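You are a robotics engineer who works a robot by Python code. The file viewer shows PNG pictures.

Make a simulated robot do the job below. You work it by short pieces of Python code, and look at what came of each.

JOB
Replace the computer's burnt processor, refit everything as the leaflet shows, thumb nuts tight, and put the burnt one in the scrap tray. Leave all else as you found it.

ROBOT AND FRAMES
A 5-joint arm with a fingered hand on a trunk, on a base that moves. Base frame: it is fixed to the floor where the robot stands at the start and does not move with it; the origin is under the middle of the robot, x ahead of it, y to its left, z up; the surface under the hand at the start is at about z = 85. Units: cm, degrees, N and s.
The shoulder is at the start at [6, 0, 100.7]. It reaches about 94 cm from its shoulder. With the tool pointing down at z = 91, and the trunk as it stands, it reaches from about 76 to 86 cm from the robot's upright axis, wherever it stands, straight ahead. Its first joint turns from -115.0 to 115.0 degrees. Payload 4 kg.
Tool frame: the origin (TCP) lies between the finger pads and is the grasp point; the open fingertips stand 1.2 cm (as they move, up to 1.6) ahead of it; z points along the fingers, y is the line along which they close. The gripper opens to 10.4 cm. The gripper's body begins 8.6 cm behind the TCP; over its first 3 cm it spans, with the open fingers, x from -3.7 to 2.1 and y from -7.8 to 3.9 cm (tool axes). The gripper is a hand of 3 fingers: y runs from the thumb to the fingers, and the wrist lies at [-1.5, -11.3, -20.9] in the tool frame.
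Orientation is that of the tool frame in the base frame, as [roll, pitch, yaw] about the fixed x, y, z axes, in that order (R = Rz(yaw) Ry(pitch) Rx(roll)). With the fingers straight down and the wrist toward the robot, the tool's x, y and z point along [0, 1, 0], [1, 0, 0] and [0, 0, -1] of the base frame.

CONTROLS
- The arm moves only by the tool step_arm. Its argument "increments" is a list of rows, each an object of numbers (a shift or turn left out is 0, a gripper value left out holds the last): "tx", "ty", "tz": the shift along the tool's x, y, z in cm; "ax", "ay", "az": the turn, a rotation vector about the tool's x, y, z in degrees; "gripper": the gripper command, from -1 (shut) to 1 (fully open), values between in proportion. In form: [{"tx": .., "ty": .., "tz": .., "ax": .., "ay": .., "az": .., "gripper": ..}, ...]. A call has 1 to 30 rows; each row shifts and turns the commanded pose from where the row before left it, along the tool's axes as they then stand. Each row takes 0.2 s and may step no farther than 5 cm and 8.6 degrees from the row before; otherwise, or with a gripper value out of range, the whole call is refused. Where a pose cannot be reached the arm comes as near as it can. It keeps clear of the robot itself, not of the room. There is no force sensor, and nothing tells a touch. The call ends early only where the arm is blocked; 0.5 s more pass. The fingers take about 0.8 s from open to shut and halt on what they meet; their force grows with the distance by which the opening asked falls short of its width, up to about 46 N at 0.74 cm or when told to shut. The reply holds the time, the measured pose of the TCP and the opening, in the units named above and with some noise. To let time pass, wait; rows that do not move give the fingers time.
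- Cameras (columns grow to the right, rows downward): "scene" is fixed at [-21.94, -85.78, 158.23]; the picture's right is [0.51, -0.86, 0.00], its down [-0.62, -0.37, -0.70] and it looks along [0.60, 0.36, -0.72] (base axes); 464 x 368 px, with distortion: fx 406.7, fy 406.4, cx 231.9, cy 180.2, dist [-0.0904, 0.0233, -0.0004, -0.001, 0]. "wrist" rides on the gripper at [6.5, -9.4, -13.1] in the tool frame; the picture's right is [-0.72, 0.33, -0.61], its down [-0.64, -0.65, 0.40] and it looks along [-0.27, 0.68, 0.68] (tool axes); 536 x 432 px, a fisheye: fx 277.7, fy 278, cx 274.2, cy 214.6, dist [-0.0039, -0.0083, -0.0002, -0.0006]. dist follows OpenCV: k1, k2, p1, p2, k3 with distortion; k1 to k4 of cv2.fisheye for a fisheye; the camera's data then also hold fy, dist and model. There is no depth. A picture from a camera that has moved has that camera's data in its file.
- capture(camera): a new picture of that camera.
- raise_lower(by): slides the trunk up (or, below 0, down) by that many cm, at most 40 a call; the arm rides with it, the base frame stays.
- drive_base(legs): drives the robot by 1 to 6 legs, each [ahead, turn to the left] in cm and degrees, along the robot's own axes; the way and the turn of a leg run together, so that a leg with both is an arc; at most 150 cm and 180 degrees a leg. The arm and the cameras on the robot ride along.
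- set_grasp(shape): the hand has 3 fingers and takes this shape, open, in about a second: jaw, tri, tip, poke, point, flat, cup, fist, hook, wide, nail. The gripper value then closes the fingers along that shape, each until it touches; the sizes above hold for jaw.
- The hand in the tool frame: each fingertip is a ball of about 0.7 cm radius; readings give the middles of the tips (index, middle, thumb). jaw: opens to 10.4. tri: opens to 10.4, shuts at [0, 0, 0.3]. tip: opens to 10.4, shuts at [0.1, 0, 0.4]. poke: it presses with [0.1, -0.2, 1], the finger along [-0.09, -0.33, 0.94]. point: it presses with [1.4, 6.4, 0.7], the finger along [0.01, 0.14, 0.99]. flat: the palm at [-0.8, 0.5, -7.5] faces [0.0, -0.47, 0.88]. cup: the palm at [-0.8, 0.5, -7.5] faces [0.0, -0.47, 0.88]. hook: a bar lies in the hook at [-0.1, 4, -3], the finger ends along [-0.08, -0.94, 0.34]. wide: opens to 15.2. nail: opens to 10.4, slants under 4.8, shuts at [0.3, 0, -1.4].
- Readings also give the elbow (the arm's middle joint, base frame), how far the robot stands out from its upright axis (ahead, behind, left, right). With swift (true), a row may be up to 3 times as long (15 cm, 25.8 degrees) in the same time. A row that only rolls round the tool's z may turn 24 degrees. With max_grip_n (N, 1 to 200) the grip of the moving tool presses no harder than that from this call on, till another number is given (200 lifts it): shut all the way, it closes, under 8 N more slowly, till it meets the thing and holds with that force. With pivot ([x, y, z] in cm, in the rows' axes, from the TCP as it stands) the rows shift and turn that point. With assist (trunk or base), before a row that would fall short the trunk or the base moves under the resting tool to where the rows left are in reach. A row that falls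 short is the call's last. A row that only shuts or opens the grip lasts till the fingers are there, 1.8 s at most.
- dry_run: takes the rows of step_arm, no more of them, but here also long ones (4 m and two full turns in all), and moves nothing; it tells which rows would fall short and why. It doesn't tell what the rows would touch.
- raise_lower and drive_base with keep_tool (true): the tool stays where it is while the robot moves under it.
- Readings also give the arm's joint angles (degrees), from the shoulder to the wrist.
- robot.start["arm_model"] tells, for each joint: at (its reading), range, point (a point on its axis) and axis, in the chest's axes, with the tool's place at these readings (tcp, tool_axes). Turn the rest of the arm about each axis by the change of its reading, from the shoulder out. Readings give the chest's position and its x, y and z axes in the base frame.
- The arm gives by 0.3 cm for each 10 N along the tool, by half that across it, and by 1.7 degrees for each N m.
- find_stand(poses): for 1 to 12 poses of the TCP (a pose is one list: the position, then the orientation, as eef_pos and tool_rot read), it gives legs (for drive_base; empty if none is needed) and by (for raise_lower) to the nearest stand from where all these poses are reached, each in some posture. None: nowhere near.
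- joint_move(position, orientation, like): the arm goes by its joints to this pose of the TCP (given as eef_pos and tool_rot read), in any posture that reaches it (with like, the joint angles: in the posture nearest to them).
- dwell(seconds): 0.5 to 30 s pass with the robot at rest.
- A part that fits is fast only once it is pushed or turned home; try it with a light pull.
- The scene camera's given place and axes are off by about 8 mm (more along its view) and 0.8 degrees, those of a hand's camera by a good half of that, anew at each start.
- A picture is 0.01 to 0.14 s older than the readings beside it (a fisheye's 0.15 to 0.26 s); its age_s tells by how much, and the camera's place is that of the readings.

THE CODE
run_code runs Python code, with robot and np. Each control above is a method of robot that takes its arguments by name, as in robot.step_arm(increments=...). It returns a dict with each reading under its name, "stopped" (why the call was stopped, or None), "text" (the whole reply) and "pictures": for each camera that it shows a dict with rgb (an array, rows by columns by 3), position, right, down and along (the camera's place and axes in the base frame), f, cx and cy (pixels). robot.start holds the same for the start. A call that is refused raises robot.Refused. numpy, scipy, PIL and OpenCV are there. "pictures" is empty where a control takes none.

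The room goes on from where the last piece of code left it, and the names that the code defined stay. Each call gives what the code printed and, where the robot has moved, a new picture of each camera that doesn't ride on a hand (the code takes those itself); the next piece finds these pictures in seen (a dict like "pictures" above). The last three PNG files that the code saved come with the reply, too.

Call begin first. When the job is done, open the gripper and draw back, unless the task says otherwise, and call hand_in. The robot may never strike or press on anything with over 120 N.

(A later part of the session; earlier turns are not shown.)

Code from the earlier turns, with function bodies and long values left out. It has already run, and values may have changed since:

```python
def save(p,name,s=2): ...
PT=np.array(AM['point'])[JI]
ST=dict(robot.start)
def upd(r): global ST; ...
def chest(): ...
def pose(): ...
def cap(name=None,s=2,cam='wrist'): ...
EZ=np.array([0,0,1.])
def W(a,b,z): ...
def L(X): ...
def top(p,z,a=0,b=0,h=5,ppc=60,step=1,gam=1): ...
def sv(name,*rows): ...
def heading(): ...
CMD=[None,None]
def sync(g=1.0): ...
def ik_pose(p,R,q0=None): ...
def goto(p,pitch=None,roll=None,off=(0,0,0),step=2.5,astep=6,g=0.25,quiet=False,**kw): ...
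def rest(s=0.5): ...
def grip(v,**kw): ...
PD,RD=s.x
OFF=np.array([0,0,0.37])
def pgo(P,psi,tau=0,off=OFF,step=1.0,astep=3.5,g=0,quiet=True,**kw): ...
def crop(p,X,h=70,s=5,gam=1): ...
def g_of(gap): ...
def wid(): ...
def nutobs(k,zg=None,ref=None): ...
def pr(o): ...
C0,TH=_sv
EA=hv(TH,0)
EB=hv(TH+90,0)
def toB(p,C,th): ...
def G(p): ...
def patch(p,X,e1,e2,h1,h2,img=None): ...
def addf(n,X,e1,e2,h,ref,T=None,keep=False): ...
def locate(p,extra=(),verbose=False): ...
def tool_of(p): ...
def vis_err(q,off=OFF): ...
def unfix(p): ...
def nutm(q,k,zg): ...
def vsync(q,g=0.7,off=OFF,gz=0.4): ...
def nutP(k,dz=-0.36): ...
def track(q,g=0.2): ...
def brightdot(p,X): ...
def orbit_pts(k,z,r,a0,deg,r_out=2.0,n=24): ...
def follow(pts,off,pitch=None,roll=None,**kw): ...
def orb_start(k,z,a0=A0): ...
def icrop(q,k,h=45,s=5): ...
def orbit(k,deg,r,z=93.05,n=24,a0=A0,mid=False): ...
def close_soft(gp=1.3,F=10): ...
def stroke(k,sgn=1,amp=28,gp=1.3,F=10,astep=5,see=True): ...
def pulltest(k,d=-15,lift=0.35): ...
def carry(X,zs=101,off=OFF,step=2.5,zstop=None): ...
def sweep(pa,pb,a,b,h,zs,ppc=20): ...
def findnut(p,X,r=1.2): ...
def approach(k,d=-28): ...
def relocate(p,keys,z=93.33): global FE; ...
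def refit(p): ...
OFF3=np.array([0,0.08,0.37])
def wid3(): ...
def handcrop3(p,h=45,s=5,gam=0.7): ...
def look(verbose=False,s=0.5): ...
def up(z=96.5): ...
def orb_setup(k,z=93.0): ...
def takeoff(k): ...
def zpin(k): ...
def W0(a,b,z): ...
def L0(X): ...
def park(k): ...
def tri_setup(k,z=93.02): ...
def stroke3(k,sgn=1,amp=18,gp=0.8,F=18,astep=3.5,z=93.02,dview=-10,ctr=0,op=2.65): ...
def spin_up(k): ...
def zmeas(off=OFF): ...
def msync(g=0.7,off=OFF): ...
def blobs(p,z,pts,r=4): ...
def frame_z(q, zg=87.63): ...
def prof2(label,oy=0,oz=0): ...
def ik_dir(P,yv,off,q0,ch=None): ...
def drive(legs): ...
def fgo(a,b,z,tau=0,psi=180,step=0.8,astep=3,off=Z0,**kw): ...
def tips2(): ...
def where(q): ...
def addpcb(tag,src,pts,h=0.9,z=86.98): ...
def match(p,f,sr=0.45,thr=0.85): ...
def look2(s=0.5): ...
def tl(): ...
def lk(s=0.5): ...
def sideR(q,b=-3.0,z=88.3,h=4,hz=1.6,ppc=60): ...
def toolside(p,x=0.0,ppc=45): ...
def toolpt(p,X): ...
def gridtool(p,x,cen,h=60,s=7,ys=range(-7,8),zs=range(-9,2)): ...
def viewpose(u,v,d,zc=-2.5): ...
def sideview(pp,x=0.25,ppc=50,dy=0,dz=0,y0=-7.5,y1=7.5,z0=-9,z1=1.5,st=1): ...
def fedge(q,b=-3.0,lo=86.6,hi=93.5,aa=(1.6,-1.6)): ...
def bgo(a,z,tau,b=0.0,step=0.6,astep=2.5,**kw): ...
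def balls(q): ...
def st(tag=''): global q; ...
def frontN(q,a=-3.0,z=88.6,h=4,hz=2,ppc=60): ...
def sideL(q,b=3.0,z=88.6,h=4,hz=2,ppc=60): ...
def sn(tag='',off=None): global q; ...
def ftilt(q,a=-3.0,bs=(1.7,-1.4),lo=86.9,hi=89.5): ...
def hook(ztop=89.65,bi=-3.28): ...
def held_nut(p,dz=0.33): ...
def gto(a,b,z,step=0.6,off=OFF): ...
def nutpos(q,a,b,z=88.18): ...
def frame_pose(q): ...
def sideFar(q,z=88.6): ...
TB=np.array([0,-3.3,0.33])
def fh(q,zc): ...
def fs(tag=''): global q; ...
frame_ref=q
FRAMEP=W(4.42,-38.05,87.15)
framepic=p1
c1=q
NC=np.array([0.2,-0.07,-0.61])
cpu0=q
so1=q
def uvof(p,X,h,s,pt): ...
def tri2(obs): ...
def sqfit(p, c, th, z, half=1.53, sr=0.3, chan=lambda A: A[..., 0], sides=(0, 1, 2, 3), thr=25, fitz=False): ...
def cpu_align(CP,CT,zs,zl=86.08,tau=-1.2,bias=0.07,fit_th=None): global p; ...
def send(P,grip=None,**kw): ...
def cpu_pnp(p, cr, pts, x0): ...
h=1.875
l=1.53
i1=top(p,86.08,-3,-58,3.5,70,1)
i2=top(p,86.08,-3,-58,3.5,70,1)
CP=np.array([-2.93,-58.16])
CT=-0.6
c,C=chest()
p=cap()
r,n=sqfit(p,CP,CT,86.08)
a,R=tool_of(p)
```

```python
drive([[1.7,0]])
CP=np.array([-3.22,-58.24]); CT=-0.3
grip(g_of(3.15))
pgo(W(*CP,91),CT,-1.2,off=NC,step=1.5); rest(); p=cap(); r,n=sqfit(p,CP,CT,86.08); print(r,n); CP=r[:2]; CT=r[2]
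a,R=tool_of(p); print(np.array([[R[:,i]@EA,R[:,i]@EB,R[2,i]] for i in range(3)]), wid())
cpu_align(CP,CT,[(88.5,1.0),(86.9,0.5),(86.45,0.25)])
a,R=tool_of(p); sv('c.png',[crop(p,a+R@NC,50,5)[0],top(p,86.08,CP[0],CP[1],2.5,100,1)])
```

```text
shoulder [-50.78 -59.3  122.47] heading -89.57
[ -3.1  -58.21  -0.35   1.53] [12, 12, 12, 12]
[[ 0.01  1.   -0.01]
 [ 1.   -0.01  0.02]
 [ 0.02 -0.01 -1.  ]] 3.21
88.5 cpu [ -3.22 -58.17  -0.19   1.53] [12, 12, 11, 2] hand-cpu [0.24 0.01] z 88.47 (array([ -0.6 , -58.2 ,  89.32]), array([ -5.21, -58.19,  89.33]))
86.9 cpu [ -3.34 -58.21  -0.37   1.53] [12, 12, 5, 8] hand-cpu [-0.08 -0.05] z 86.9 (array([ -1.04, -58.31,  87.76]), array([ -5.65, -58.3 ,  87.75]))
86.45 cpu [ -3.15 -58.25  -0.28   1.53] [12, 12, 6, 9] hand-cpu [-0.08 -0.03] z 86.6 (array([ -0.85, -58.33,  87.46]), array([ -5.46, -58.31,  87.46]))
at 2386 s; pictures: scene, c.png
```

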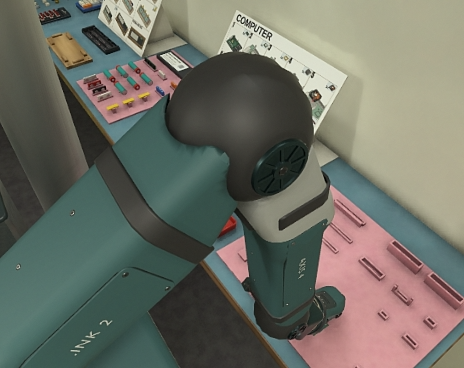

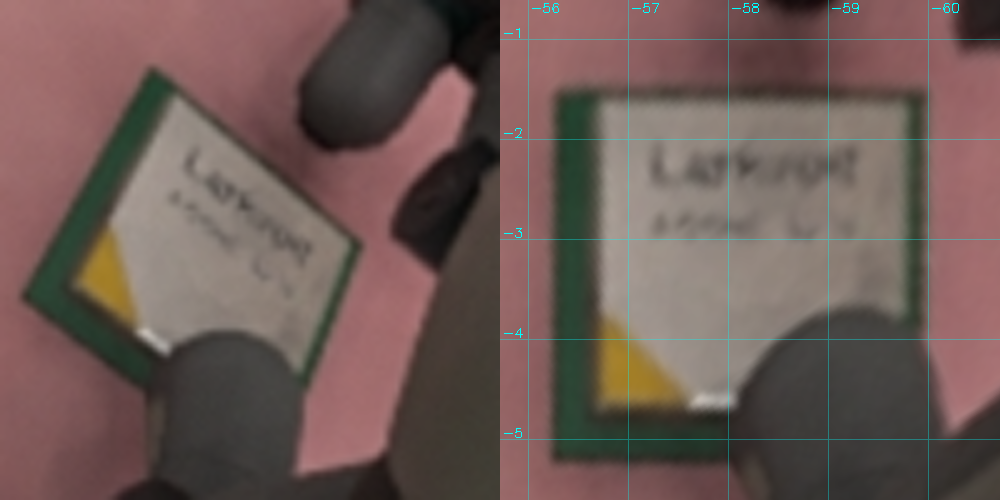

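```python
cpu_align(CP,CT,[(85.62,0.15)])
a,R=tool_of(p); i1=crop(p,a+R@NC,50,4)[0]
grip(g_of(1.7),max_grip_n=6); rest(); p=cap(); a,R=tool_of(p); i2=crop(p,a+R@NC,50,4)[0]; print(wid(),balls(p),sqfit(p,CP,CT,86.08)); pgrip=p
X=CMD[0]+CMD[1]@NC
pgo(X+EZ*0.8,CT,-1.2,off=NC,step=0.2); pgo(X+EZ*2.5,CT,-1.2,off=NC,step=0.6); rest(); p=cap(); a,R=tool_of(p); i3=crop(p,a+R@NC,50,4)[0]; print(wid(),balls(p),L(a+R@NC))
sv('c.png',[i1,i2,i3])
```

```text
85.62 cpu [ -3.21 -58.14  -0.31   1.53] [12, 12, 6, 12] hand-cpu [-0.01  0.02] z 85.77 (array([ -0.84, -58.17,  86.62]), array([ -5.45, -58.15,  86.62]))
2.82 (array([ -1.08, -58.1 ,  86.58]), array([ -5.3 , -58.12,  86.66])) (array([ -3.24, -58.15,  -0.42,   1.53]), [12, 12, 5, 12])
2.82 (array([ -1.07, -58.13,  88.75]), array([ -5.29, -58.15,  88.83])) [ -3.15 -58.15  87.99]
at 2392 s; pictures: scene, c.png
```

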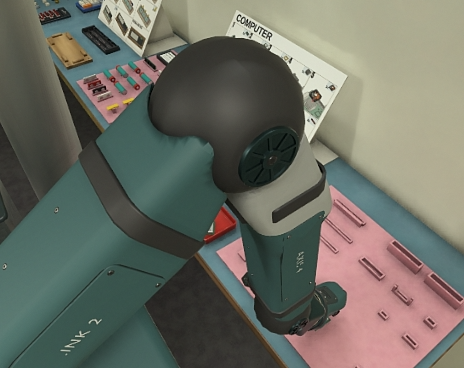

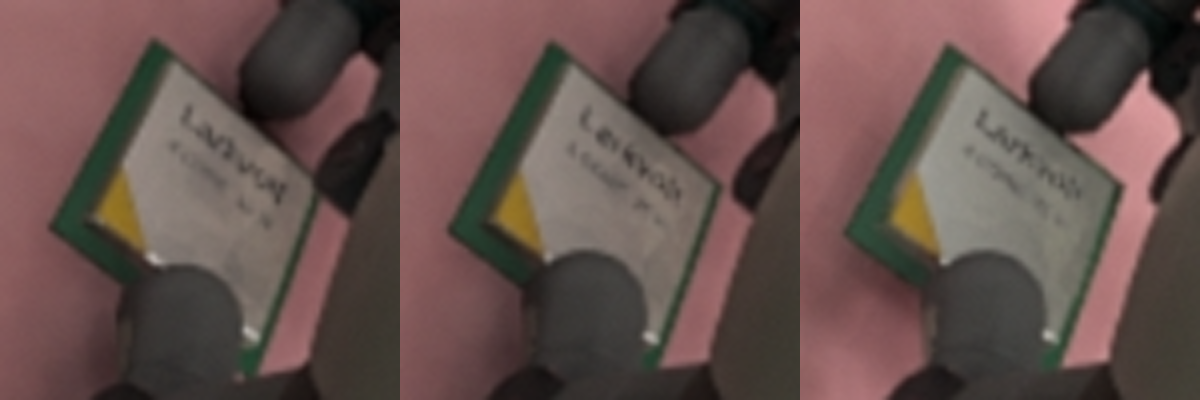

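```python
pgo(W(*CP,102),CT,-1.2,off=NC,step=1.5); rest(); p=cap(); a,R=tool_of(p); i1=crop(p,a+R@NC,50,5)[0]; print(wid(),L(a+R@NC))
drive([[-57.8,0]]); print(L(pose()[0]),wid())
p=cap('w0.png',1.6); a,R=tool_of(p); i2=crop(p,a+R@NC,50,5)[0]
sv('c.png',[i1,i2])
```

```text
2.82 [ -3.25 -58.15 101.92]
shoulder [-51.14  -0.54 122.47] heading -89.57
[ -3.53   0.35 101.22] 2.84
at 2399 s; pictures: scene, w0.png, c.png
```

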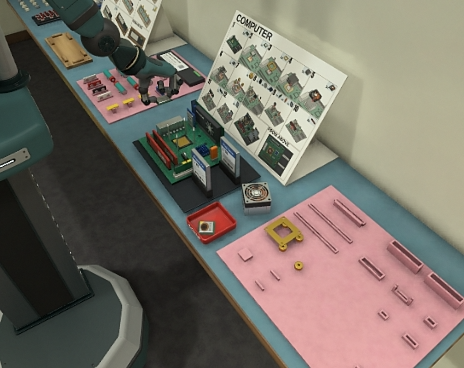

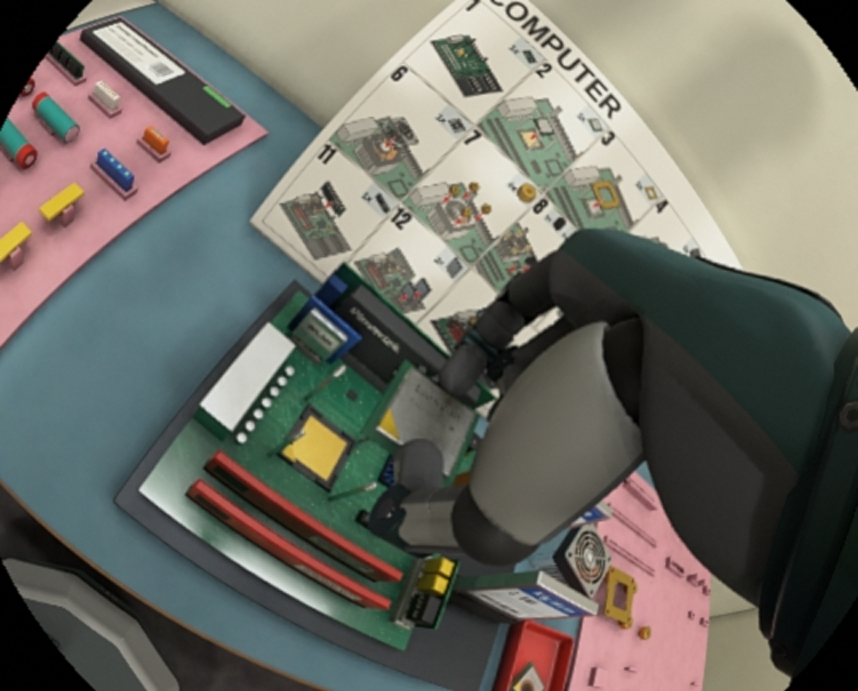

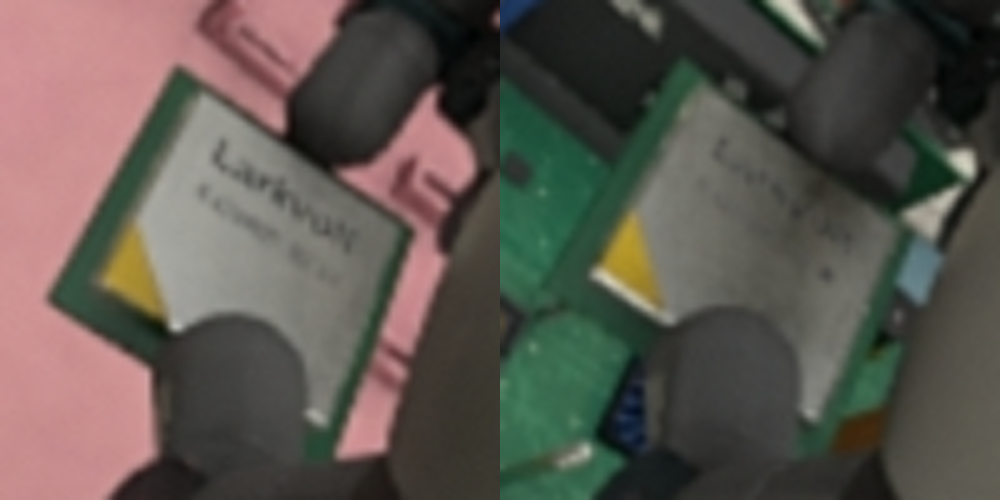

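```python
pgo(W(0.05,0,97),0,-1.2,off=NC,step=1.5)
try:
    q=look(True); track(q,0.8); q=look(True)
except Exception as e:
    print(e); q=lastp
a,R=tool_of(q); print(L(a+R@NC),np.array([[R[:,i]@EA,R[:,i]@EB,R[2,i]] for i in range(3)]))
cr=crop(q,a+R@NC,50,9); save(cr[0],'c.png',1); print(cr[1])
save(top(q,87.3,0,0,4,100,1),'t.png',1)
```

```text
corr [ 0.09  0.14  0.02 -0.11] n 21
corr [ 0.01  0.02  0.02 -0.03] n 21
[-0.07  0.03 97.16] [[ 0.    1.   -0.01]
 [ 1.   -0.    0.02]
 [ 0.02 -0.01 -1.  ]]
(np.int64(217), np.int64(213), 9)
at 2401 s; pictures: scene, c.png, t.png
```

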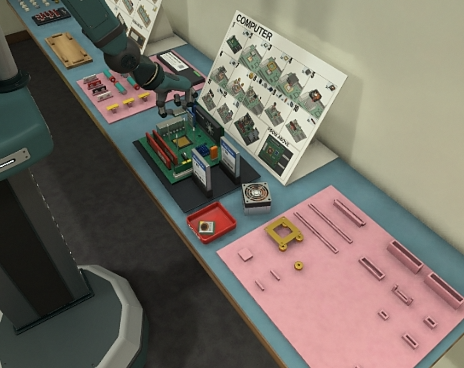

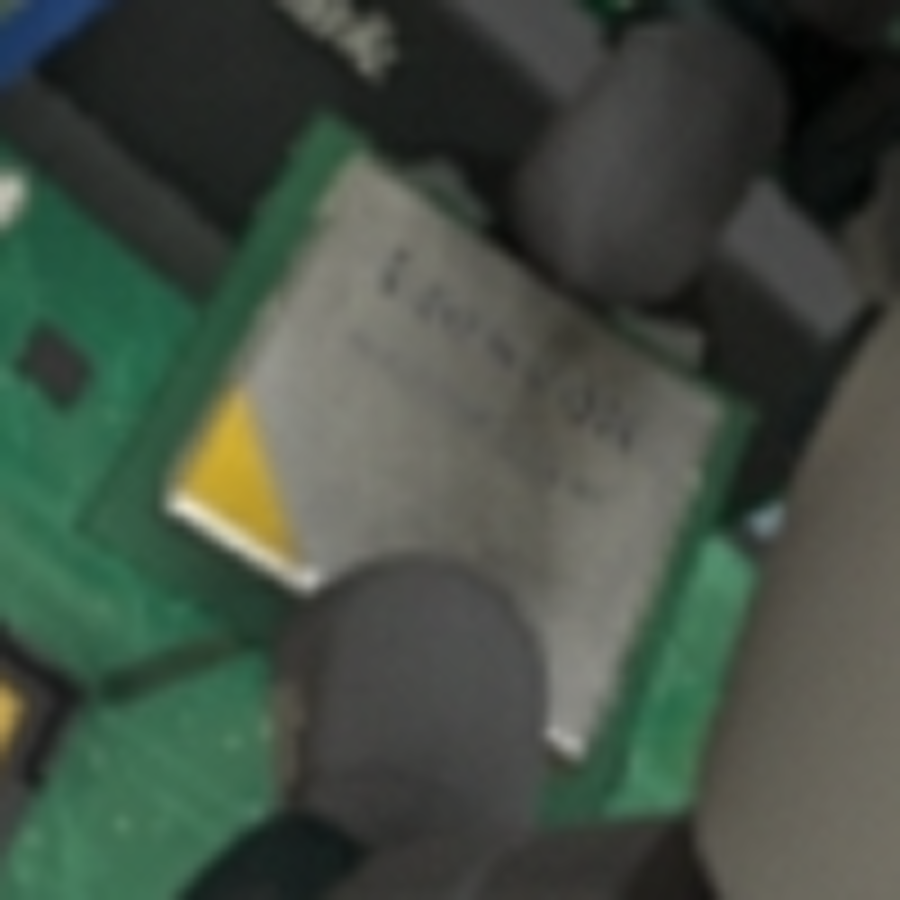

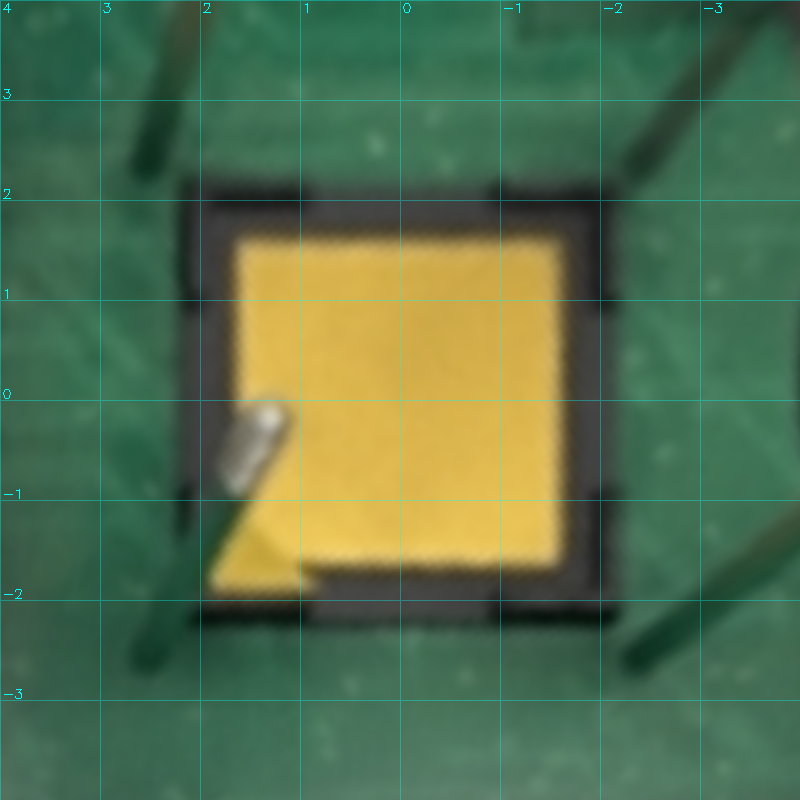

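```python
pts=[((h,h,-0.28),(325,110)),((-h,h,-0.28),(75,530)),((h,-h,-0.28),(757,408)),((l,l,0),(360,150)),((-l,l,0),(170,492)),((l,-l,0),(727,405)),((-l,-l,0),(585,738))]
print(cpu_pnp(q,cr,pts,[0,0,97.4,0,0,0]))
a2,R2=tool_of(pgrip); cr2=crop(pgrip,a2+R2@NC,50,9); print(cr2[1],L(a2+R2@NC)); save(cr2[0],'c.png',1)
```

```text
(array([  0.02,   0.01,  97.22, -12.88,  -0.86,  -1.66]), array([-0.3,  0.5,  0.6, -1. ,  0.2, -0.5,  0. ,  0.5, -0.2, -0.1, -0.1, -0.9, -0.2,  1.5]))
(np.int64(217), np.int64(213), 9) [ -3.17 -58.01  85.82]
at 2401 s; pictures: c.png
```

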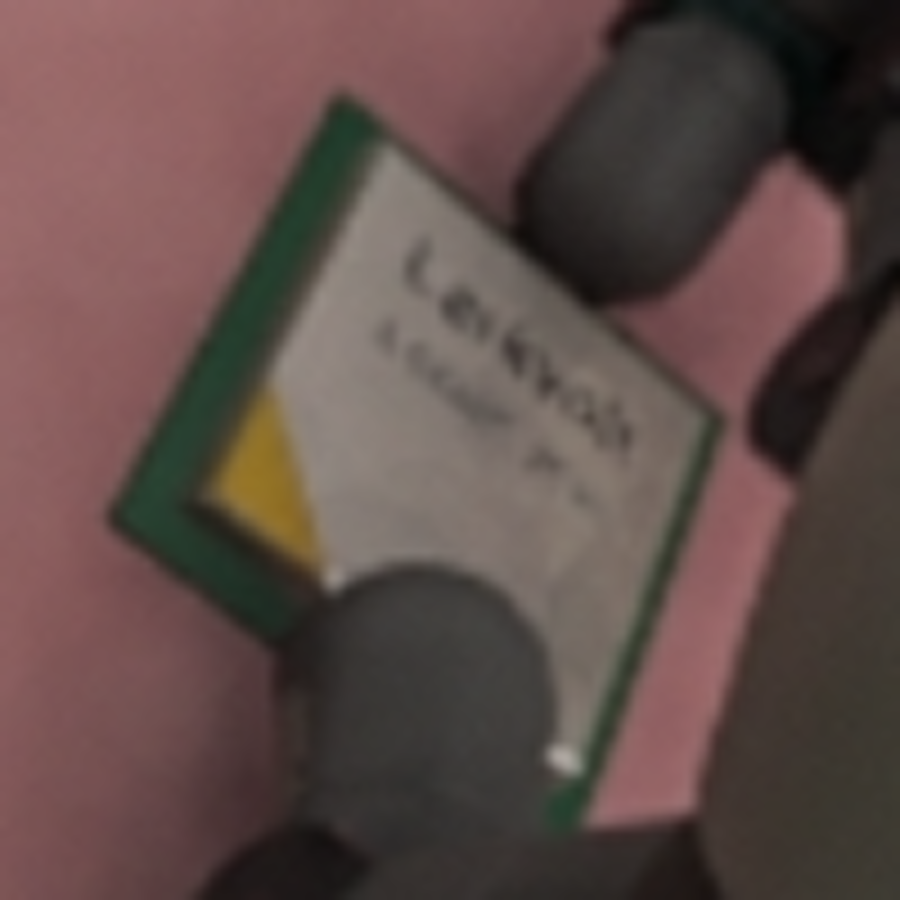

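```python
vsync(q,0.8,NC); ims=[]
for z,st_ in [(93.8,1.2),(91,1.0),(89.0,0.8),(88.2,0.4)]:
    pgo(W(0.0,0.0,z),0.8,-1.2,off=NC,step=st_); q=look(); track(q,0.2); a,R=tool_of(q); print(z,L(a+R@NC),balls(q),wid(),q['n'],vsync(q,0.8,NC))
cr=crop(q,a+R@NC,50,9); save(cr[0],'c.png',1); print(cr[1])
save(top(q,87.4,0,0,4,100,1),'t.png',1)
```

```text
93.8 [-0.04 -0.07 93.7 ] (array([ 2.03,  0.  , 94.47]), array([-2.1 ,  0.01, 94.52])) 2.73 19 [-0.04 -0.07 -0.1 ]
91 [ 0.14  0.03 90.94] (array([ 2.21,  0.11, 91.71]), array([-1.92,  0.11, 91.76])) 2.73 16 [ 0.14  0.03 -0.06]
89.0 [-0.07 -0.06 89.08] (array([ 2.  ,  0.03, 89.85]), array([-2.13,  0.03, 89.9 ])) 2.73 15 [-0.07 -0.06  0.08]
88.2 [ 0.09 -0.04 88.19] (array([ 2.16,  0.04, 88.95]), array([-1.97,  0.05, 89.01])) 2.73 15 [ 0.09 -0.04 -0.01]
(np.int64(217), np.int64(213), 9)
at 2408 s; pictures: scene, c.png, t.png
```

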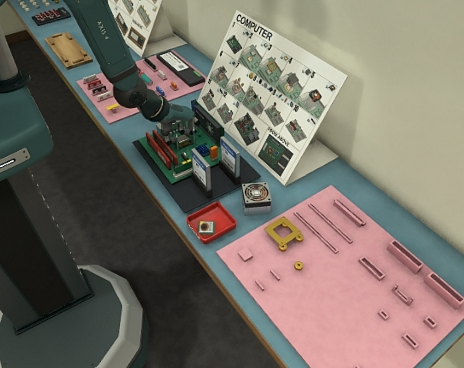

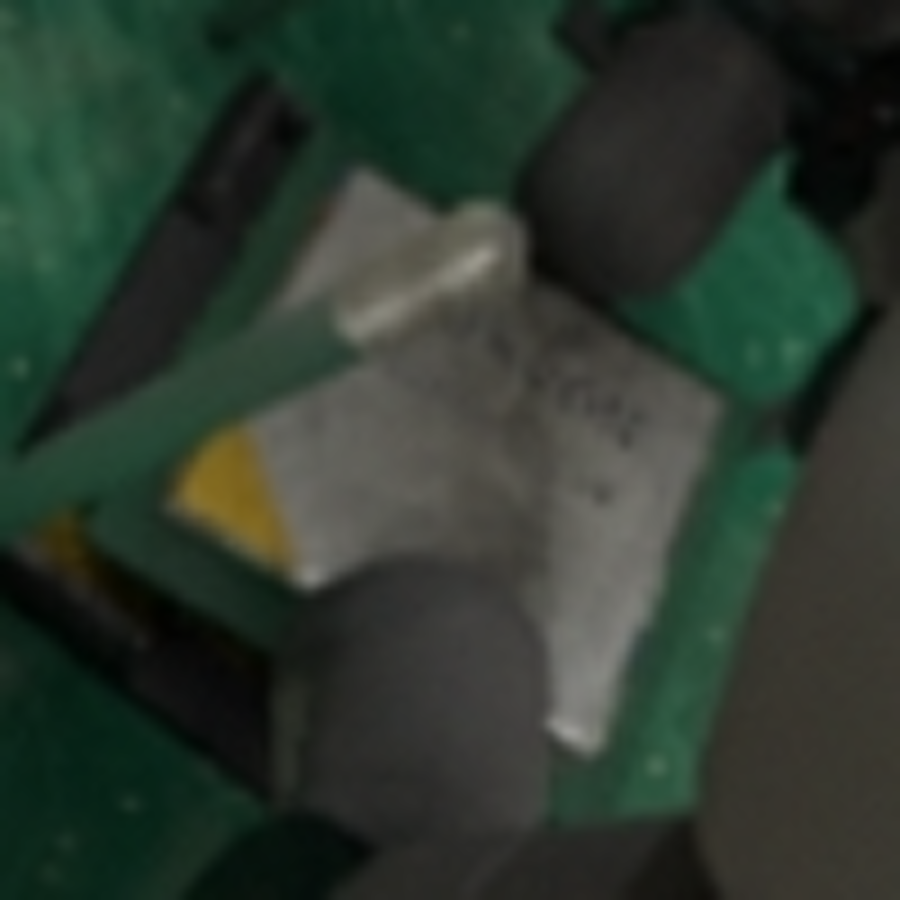

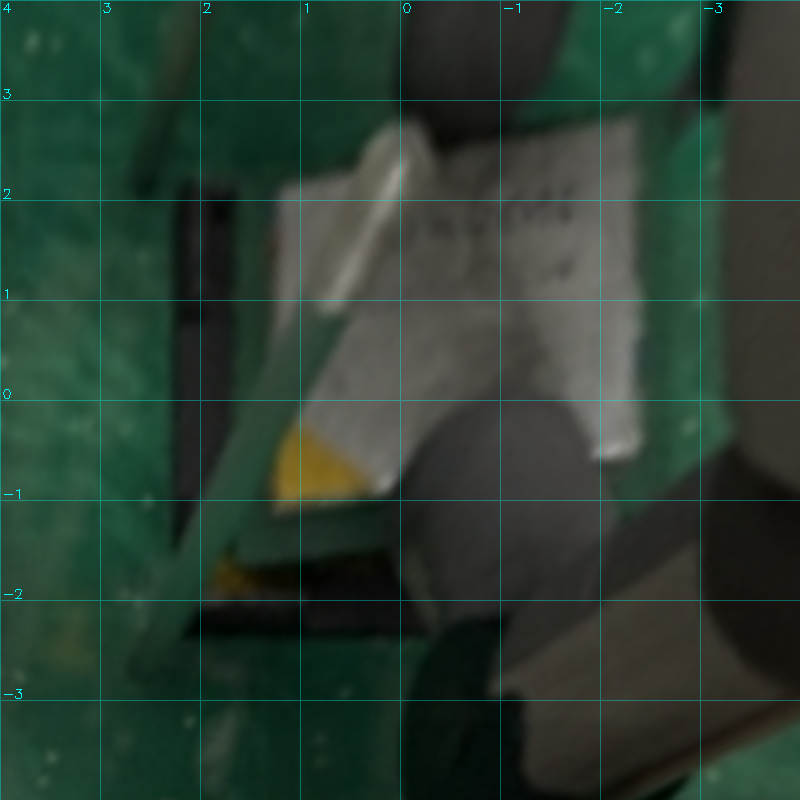

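```python
pts=[((h,h,-0.28),(322,128)),((-h,h,-0.28),(80,548)),((l,l,0),(360,165)),((-l,l,0),(165,503)),((l,-l,0),(727,397)),((-l,-l,0),(603,738))]
print(cpu_pnp(q,cr,pts,[0,0,88.4,0,0,0]))
for nm in ['so1','cpu0']:
    qq=globals()[nm]; print(nm,qq.keys())
print(sqfit(so1,(0,0),0,87.25,half=1.62,fitz=True))
```

```text
(array([  0.22,  -0.11,  88.19, -17.57,  -0.63,  -0.04]), array([-0.5,  0.3,  0.5, -1.1, -0.5,  0.3,  0.4,  0.3,  0.8, -0.8, -0.6,  0.9]))
so1 dict_keys(['position', 'right', 'down', 'along', 'f', 'cx', 'cy', 'fy', 'dist', 'model', 'age_s', 'rgb', 'pose', 'q', 'fixed', 'corr', 'n', 'rms'])
cpu0 dict_keys(['position', 'right', 'down', 'along', 'f', 'cx', 'cy', 'fy', 'dist', 'model', 'age_s', 'rgb', 'pose', 'q', 'fixed', 'corr', 'n', 'rms'])
(array([ 0.01,  0.03, -0.1 ,  1.62]), [12, 9, 10, 12])
at 2408 s; pictures: none, as the robot has not moved
```

```python
ims=[]
for z in [87.9,87.65,87.45]:
    pgo(W(0.02,0.0,z),0.5,-1.2,off=NC,step=0.12); q=look(); track(q,0.2); a,R=tool_of(q); print(z,L(a+R@NC),balls(q),wid(),q['n'],vsync(q,0.6,NC,0.2))
    ims.append(top(q,87.45,0,0,3,70,1,0.7))
sv('c.png',ims)
```

```text
87.9 [ 0.01  0.12 88.01] (array([ 2.08,  0.19, 88.76]), array([-2.08,  0.11, 88.84])) 2.76 14 [-0.01  0.12  0.11]
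87.65 [ 0.03 -0.09 87.79] (array([ 2.11, -0.02, 88.54]), array([-1.97,  0.01, 88.65])) 2.68 15 [ 0.01 -0.09  0.14]
87.45 [ 0.07 -0.03 87.55] (array([ 2.15,  0.03, 88.3 ]), array([-1.99, -0.14, 88.39])) 2.75 13 [ 0.05 -0.03  0.1 ]
at 2412 s; pictures: scene, c.png
```

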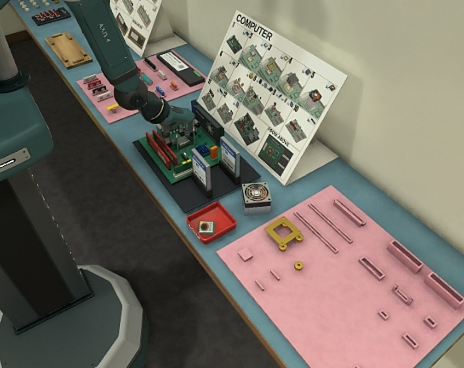

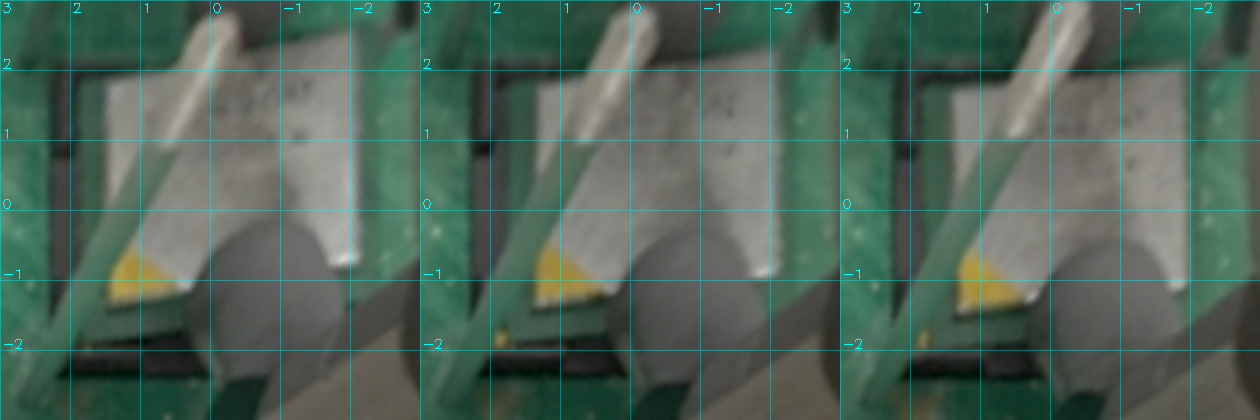

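```python
ims=[]
for z in [87.28,87.12]:
    pgo(W(0.03,0.07,z),0.3,-1.2,off=NC,step=0.08); q=look(); track(q,0.2); a,R=tool_of(q); print(z,L(a+R@NC),balls(q),wid(),q['n'],vsync(q,0.4,NC,0.0))
    ims.append(top(q,87.45,0,0,3,70,1,0.7))
ims.append(top(cpu0,87.45,0,0,3,70,1,0.7))
sv('c.png',ims); print(sqfit(q,(0,0),0,87.62,thr=15), sqfit(cpu0,(0,0),0,87.62,thr=15))
```

```text
87.28 [ 0.02  0.16 87.39] (array([ 2.09,  0.21, 88.15]), array([-2.02,  0.  , 88.29])) 2.72 13 [-0.01  0.09  0.11]
87.12 [ 0.03  0.2  87.35] (array([ 2.11,  0.25, 88.11]), array([-2.07,  0.1 , 88.18])) 2.78 13 [0.   0.13 0.23]
(array([ 0.03,  0.02, -0.22,  1.53]), [9, 8, 5, 12]) (array([ 0.01, -0.08, -0.78,  1.53]), [8, 8, 5, 12])
at 2414 s; pictures: scene, c.png
```

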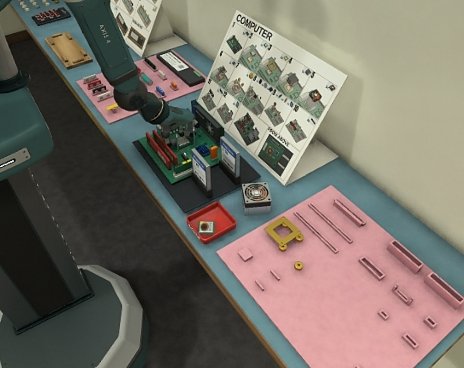

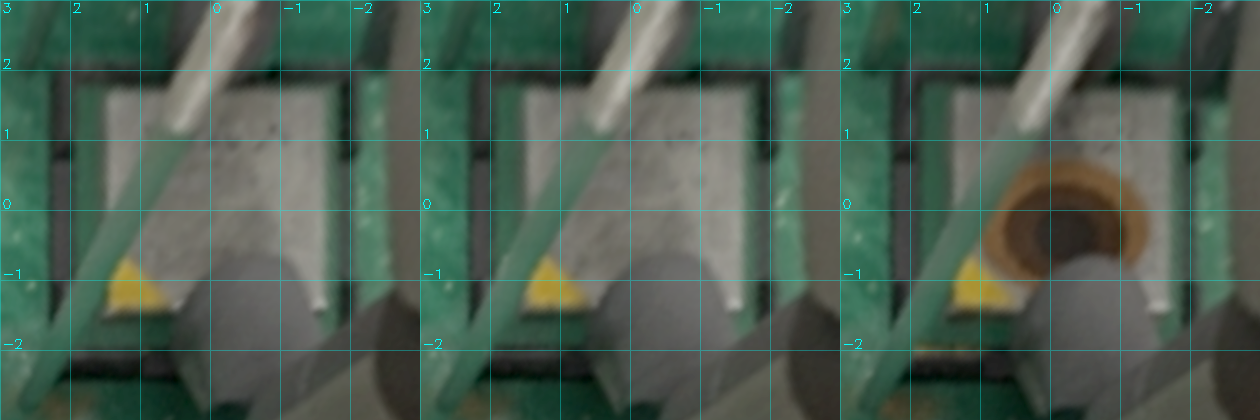

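```python
pgo(W(0.03,0.02,86.9),0.2,-1.2,off=NC,step=0.1); q=look(); a,R=tool_of(q); print(L(a+R@NC),balls(q),wid(),sqfit(q,(0,0),0,87.62,thr=15))
pgo(W(0.03,0.02,87.15),0.2,-1.2,off=NC,step=0.1)
grip(g_of(3.1)); q=look(); a,R=tool_of(q); print(L(a+R@NC),balls(q),wid(),sqfit(q,(0,0),0,87.62,thr=15))
pgo(W(0.05,0.0,88.2),0,-1.2,off=NC,step=0.25); pgo(W(0.05,0.0,90),0,-1.2,off=NC,step=0.8)
q=look(); a,R=tool_of(q); print(L(a+R@NC),balls(q),wid(),sqfit(q,(0,0),0,87.62,thr=15)); i1=top(q,87.45,0,0,3,80,1,0.8)
pgo(W(0.05,0.0,95),0,-1.2,off=NC,step=1.2)
q=look(); a,R=tool_of(q); print(L(a+R@NC),balls(q),wid(),sqfit(q,(0,0),0,87.62,thr=15)); i2=top(q,87.45,0,0,3,80,1,0.8); n1=q
sv('c.png',[i1,i2])
for nm in ['c1','c2','c3','c4']:
    qq=globals()[nm]
    try: print(nm,L(tool_of(qq)[0]),sqfit(qq,(0,0),0,87.62,thr=15))
    except Exception as e: print(nm,e)
```

```text
[ 0.09  0.12 87.27] (array([ 2.1 ,  0.19, 88.07]), array([-1.93,  0.15, 88.1 ])) 2.63 (array([ 0.07,  0.01, -0.34,  1.53]), [9, 6, 4, 12])
[ 0.11  0.03 87.26] (array([ 2.37,  0.06, 88.09]), array([-2.1 ,  0.09, 88.24])) 3.08 (array([0.1 , 0.  , 0.17, 1.53]), [8, 8, 5, 12])
[-0.05 -0.14 90.  ] (array([ 2.37, -0.15, 90.87]), array([-2.37, -0.09, 90.81])) 3.34 (array([ 0.07,  0.02, -0.19,  1.53]), [12, 7, 11, 4])
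[-0.07 -0.16 95.09] (array([ 2.35, -0.17, 95.95]), array([-2.39, -0.11, 95.9 ])) 3.34 (array([ 0.05,  0.03, -0.37,  1.53]), [12, 9, 12, 12])
c1 [ 2.14 -3.58 95.43] (array([-0.07, -0.01,  0.  ,  1.53]), [12, 12, 12, 12])
c2 [ 2.47 -3.6  90.91] (array([-0.07, -0.01,  0.12,  1.53]), [12, 12, 12, 12])
c3 [ 2.32 -3.69 88.87] (array([-0.07, -0.01,  0.01,  1.53]), [12, 12, 12, 12])
c4 [ 2.25 -3.69 88.22] (array([-0.07, -0.03,  0.08,  1.53]), [12, 12, 12, 12])
at 2423 s; pictures: scene, c.png
```

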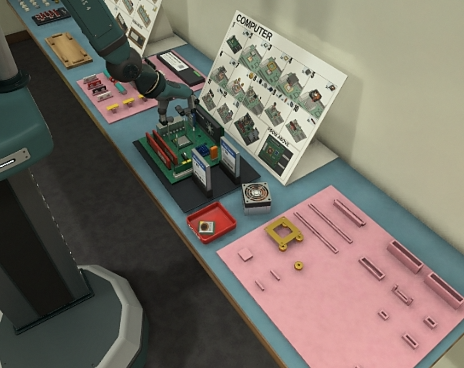

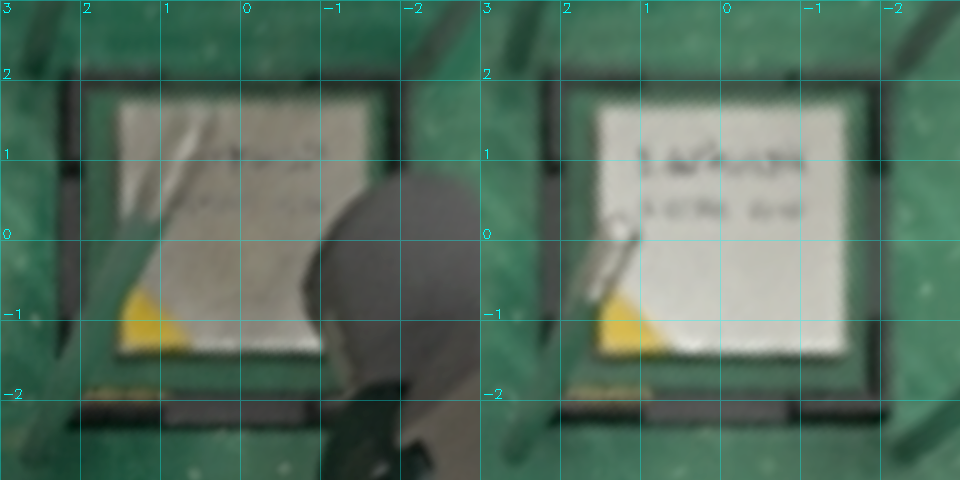

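```python
def same_view(ref,z_safe=None):
    a,R=tool_of(ref); q,_=ik_pose(a,R)
    goto(a,q[1:4].sum(),q[4],quiet=True,g=0); 
goto(W(2.14,-3.58,96),PD,RD,quiet=True); n2=look()
print(L(tool_of(n2)[0]),L(n2['position']),sqfit(n2,(0,0),0,87.62,thr=15))
goto(W(1,6,100),PD,RD,quiet=True); n3=look()
print(L(tool_of(n3)[0]),L(n3['position']),sqfit(n3,(0,0),0,87.62,thr=15))
sv('c.png',[top(n2,87.45,0,0,3,80,1,0.8),top(c1,87.45,0,0,3,80,1,0.8),top(n3,87.45,0,0,3,80,1,0.8)])
```

```text
[ 1.91 -3.58 96.16] [ -6.66   3.14 108.97] (array([ 0.04,  0.01, -0.26,  1.53]), [12, 12, 12, 8])
[ 0.73  5.89 99.98] [ -8.96  11.   112.73] (array([ 0.05,  0.04, -0.08,  1.53]), [4, 12, 10, 9])
at 2426 s; pictures: scene, c.png
```

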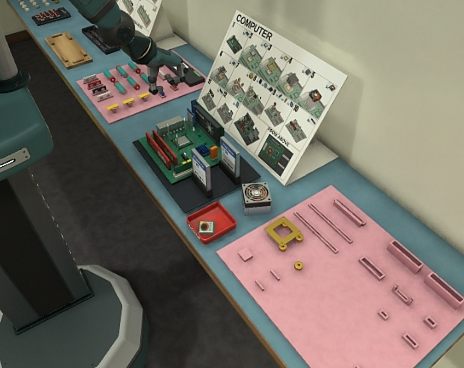

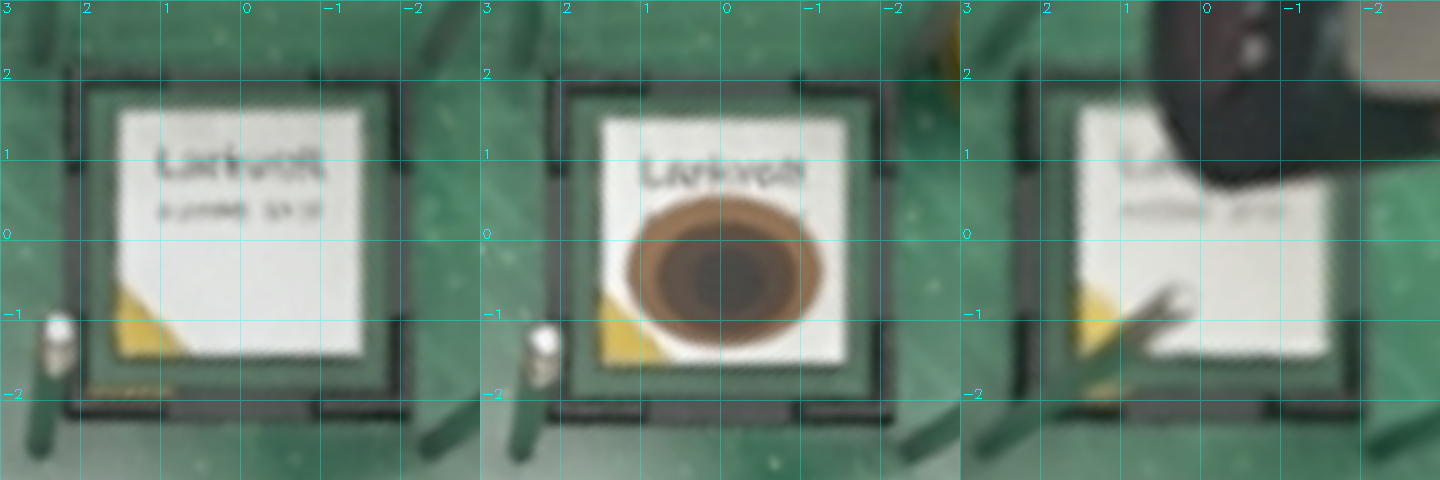

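```python
grip(-1,max_grip_n=6); rest(); ft=np.array(ST['fingertips']); print(ft)
BC=(ft[0]+ft[2])/2
pgo(W(0,0,96),0,-1.2,off=BC,step=2); q=look(); vsync(q,0.8,BC)
pgo(W(0,0,90),0,-1.2,off=BC,step=1.2); q=look(); print(balls(q),vsync(q,0.8,BC))
ims=[]
for z in [88.7,88.4,88.15,87.9]:
    pgo(W(0,0,z),0,-1.2,off=BC,step=0.3 if z>88.6 else 0.1); q=look(); print(z,balls(q),np.array(ST['fingertips'])[[0,2]].ravel(),vsync(q,0.5,BC,0))
    ims.append(top(q,87.45,0,0,3,55,1,0.7))
sv('c.png',ims)
```

```text
[[ 0.36  0.3  -1.37]
 [-0.9  -0.44 -5.11]
 [ 0.35 -0.71 -1.44]]
(array([ 0.42,  0.14, 90.01]), array([-0.59,  0.13, 90.06])) [-0.08  0.14  0.03]
88.7 (array([ 0.48, -0.15, 88.65]), array([-0.53, -0.16, 88.7 ])) [ 0.36  0.3  -1.37  0.35 -0.71 -1.44] [-0.03 -0.16 -0.03]
88.4 (array([ 0.6 , -0.1 , 88.31]), array([-0.47, -0.17, 88.46])) [ 0.36  0.3  -1.37  0.29 -0.77 -1.55] [ 0.09 -0.11 -0.07]
88.15 (array([ 0.56, -0.03, 88.25]), array([-0.54, -0.08, 88.45])) [ 0.36  0.3  -1.37  0.3  -0.79 -1.59] [ 0.05 -0.03  0.12]
87.9 (array([ 0.6 ,  0.15, 88.36]), array([-0.54, -0.06, 88.42])) [ 0.51  0.35 -1.5   0.3  -0.79 -1.59] [ 0.05 -0.01  0.35]
at 2438 s; pictures: scene, c.png
```

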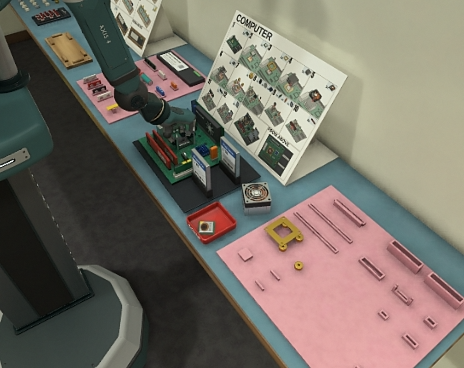

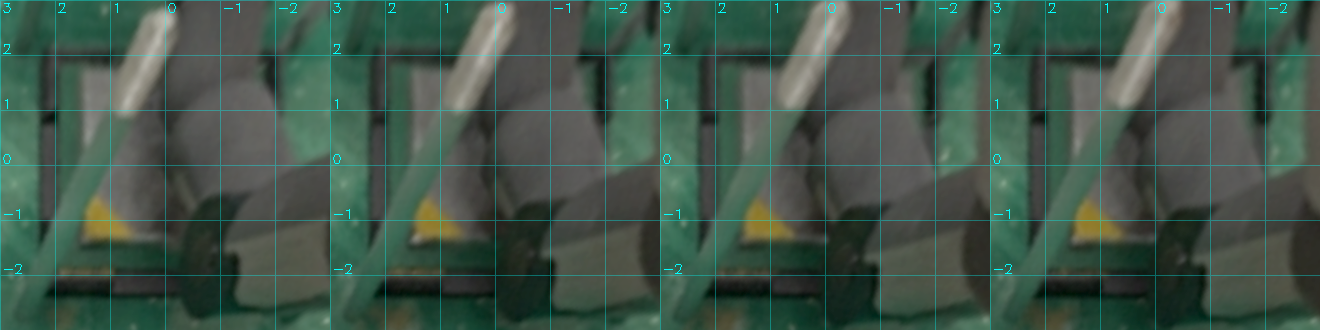

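```python
pgo(W(0,0,87.75),0,-1.2,off=BC,step=0.1); q=look(); print(balls(q),sqfit(q,(0,0),0,87.62,thr=15,sides=(0,1,2)))
pgo(W(-0.14,0,87.9),0,-1.2,off=BC,step=0.05); q=look(); print(balls(q),sqfit(q,(0,0),0,87.62,thr=15,sides=(0,1,2)))
pgo(W(-0.1,0,89),0,-1.2,off=BC,step=0.3); pgo(W(0,0,96),0,-1.2,off=BC,step=1.5)
goto(W(2.14,-3.58,95.6),PD,RD,quiet=True); n2=look()
print(L(tool_of(n2)[0]),sqfit(n2,(0,0),0,87.62,thr=15))
sv('c.png',[top(n2,87.45,0,0,3,80,1,0.8),top(c1,87.45,0,0,3,80,1,0.8)])
```

```text
(array([ 0.62,  0.17, 88.34]), array([-0.52, -0.03, 88.4 ])) (array([ 0.03,  0.02, -0.69,  1.53]), [4, 7, 6, 0])
(array([ 0.55,  0.24, 88.33]), array([-0.59,  0.03, 88.4 ])) (array([0.06, 0.02, 0.97, 1.53]), [4, 7, 6, 0])
[ 2.05 -3.59 95.63] (array([0.02, 0.02, 0.39, 1.53]), [12, 12, 12, 8])
at 2445 s; pictures: scene, c.png
```

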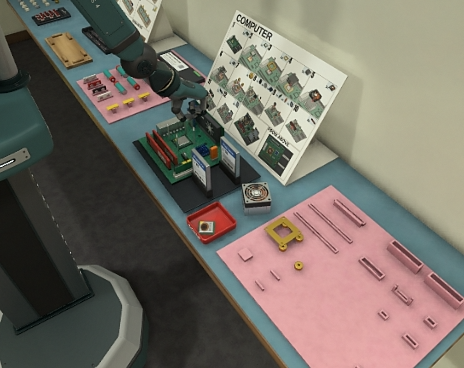

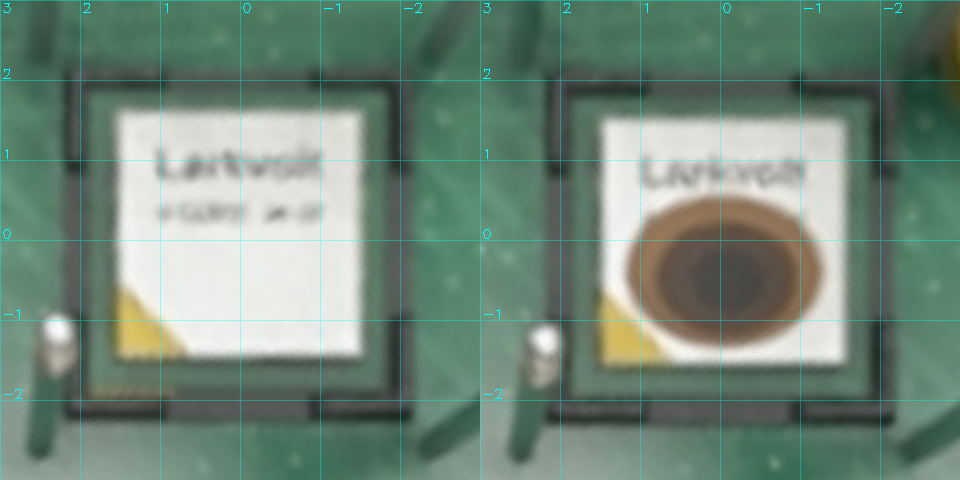

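```python
print(FRAMEP, OFF3, TB)
save(frame_ref,'a.png',1.6); save(framepic,'b.png',1.6)
print(L(tool_of(frame_ref)[0]),L(tool_of(framepic)[0]))
```

```text
[ 30.9  -68.13  87.15] [0.   0.08 0.37] [ 0.   -3.3   0.33]
[-0.36 -0.67 93.38] [  4.25 -39.12  94.2 ]
at 2445 s; pictures: a.png, b.png
```

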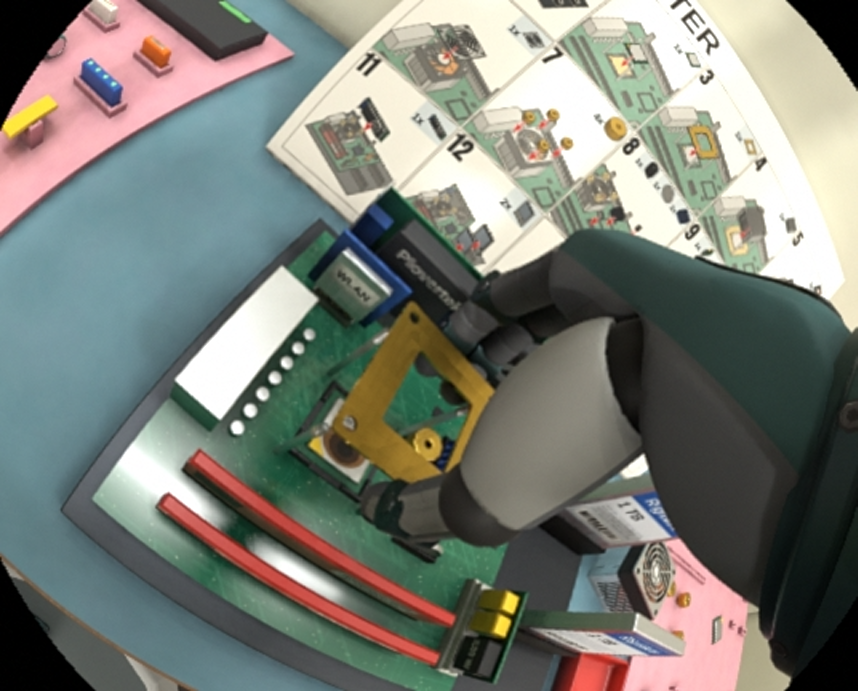

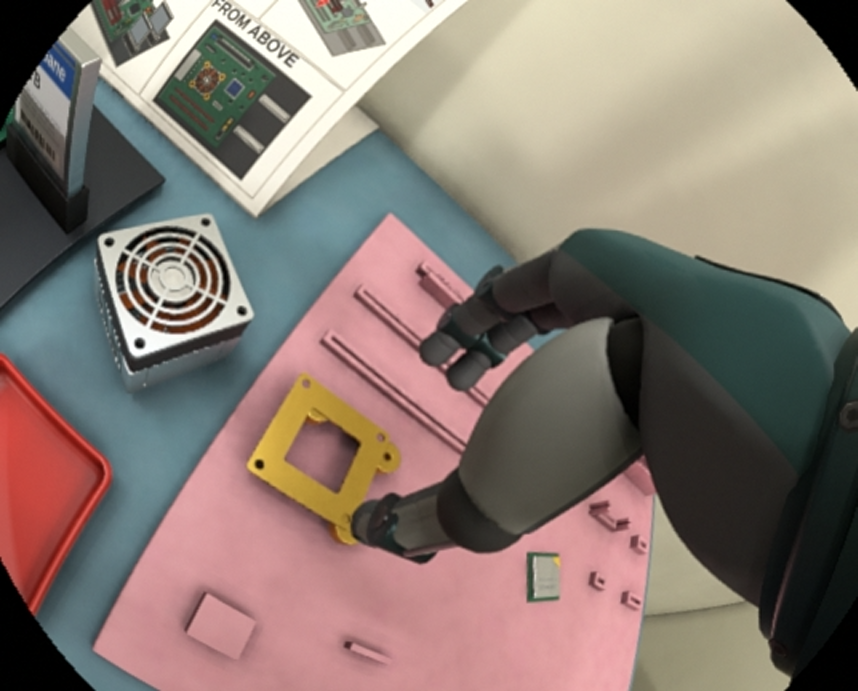

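```python
goto(W(0,-2,102),PD,RD,off=OFF,quiet=True)
upd(robot.set_grasp(shape='tri')); sync(); grip(g_of(6.4),max_grip_n=8)
drive([[41.0,0]])
goto(W(4.4,-39,101),PD,RD,off=OFF3,quiet=True); goto(W(4.4,-39,94),PD,RD,off=OFF3); rest(); p=cap('w0.png',1.6)
a,R=tool_of(p); print(np.array([[R[:,i]@EA,R[:,i]@EB,R[2,i]] for i in range(3)]),np.array(ST['fingertips']))
print(sqfit(p,(4.42,-38.05),4,87.15,half=3.0,chan=lambda A:np.minimum(A[...,0],A[...,1])-A[...,2]))
save(top(p,87.15,4.4,-39,6,75,1),'t.png',1)
```

```text
shoulder [-50.74 -40.35 122.43] heading -89.12
at [  4.35 -39.18  94.1 ] err [-0.05 -0.18  0.1 ] rerr [-0.01  0.01 -0.07] q [-88.8  40.6 113.6 -11.2  -0.2] gap 6.4
[[ 0.  1. -0.]
 [ 1. -0.  0.]
 [ 0. -0. -1.]] [[ 0.91  3.87  0.41]
 [-0.89  3.93  0.41]
 [-0.03 -3.87  0.25]]
(array([  4.38, -38.39,   4.05,   3.  ]), [12, 12, 11, 4])
at 2454 s; pictures: scene, w0.png, t.png
```

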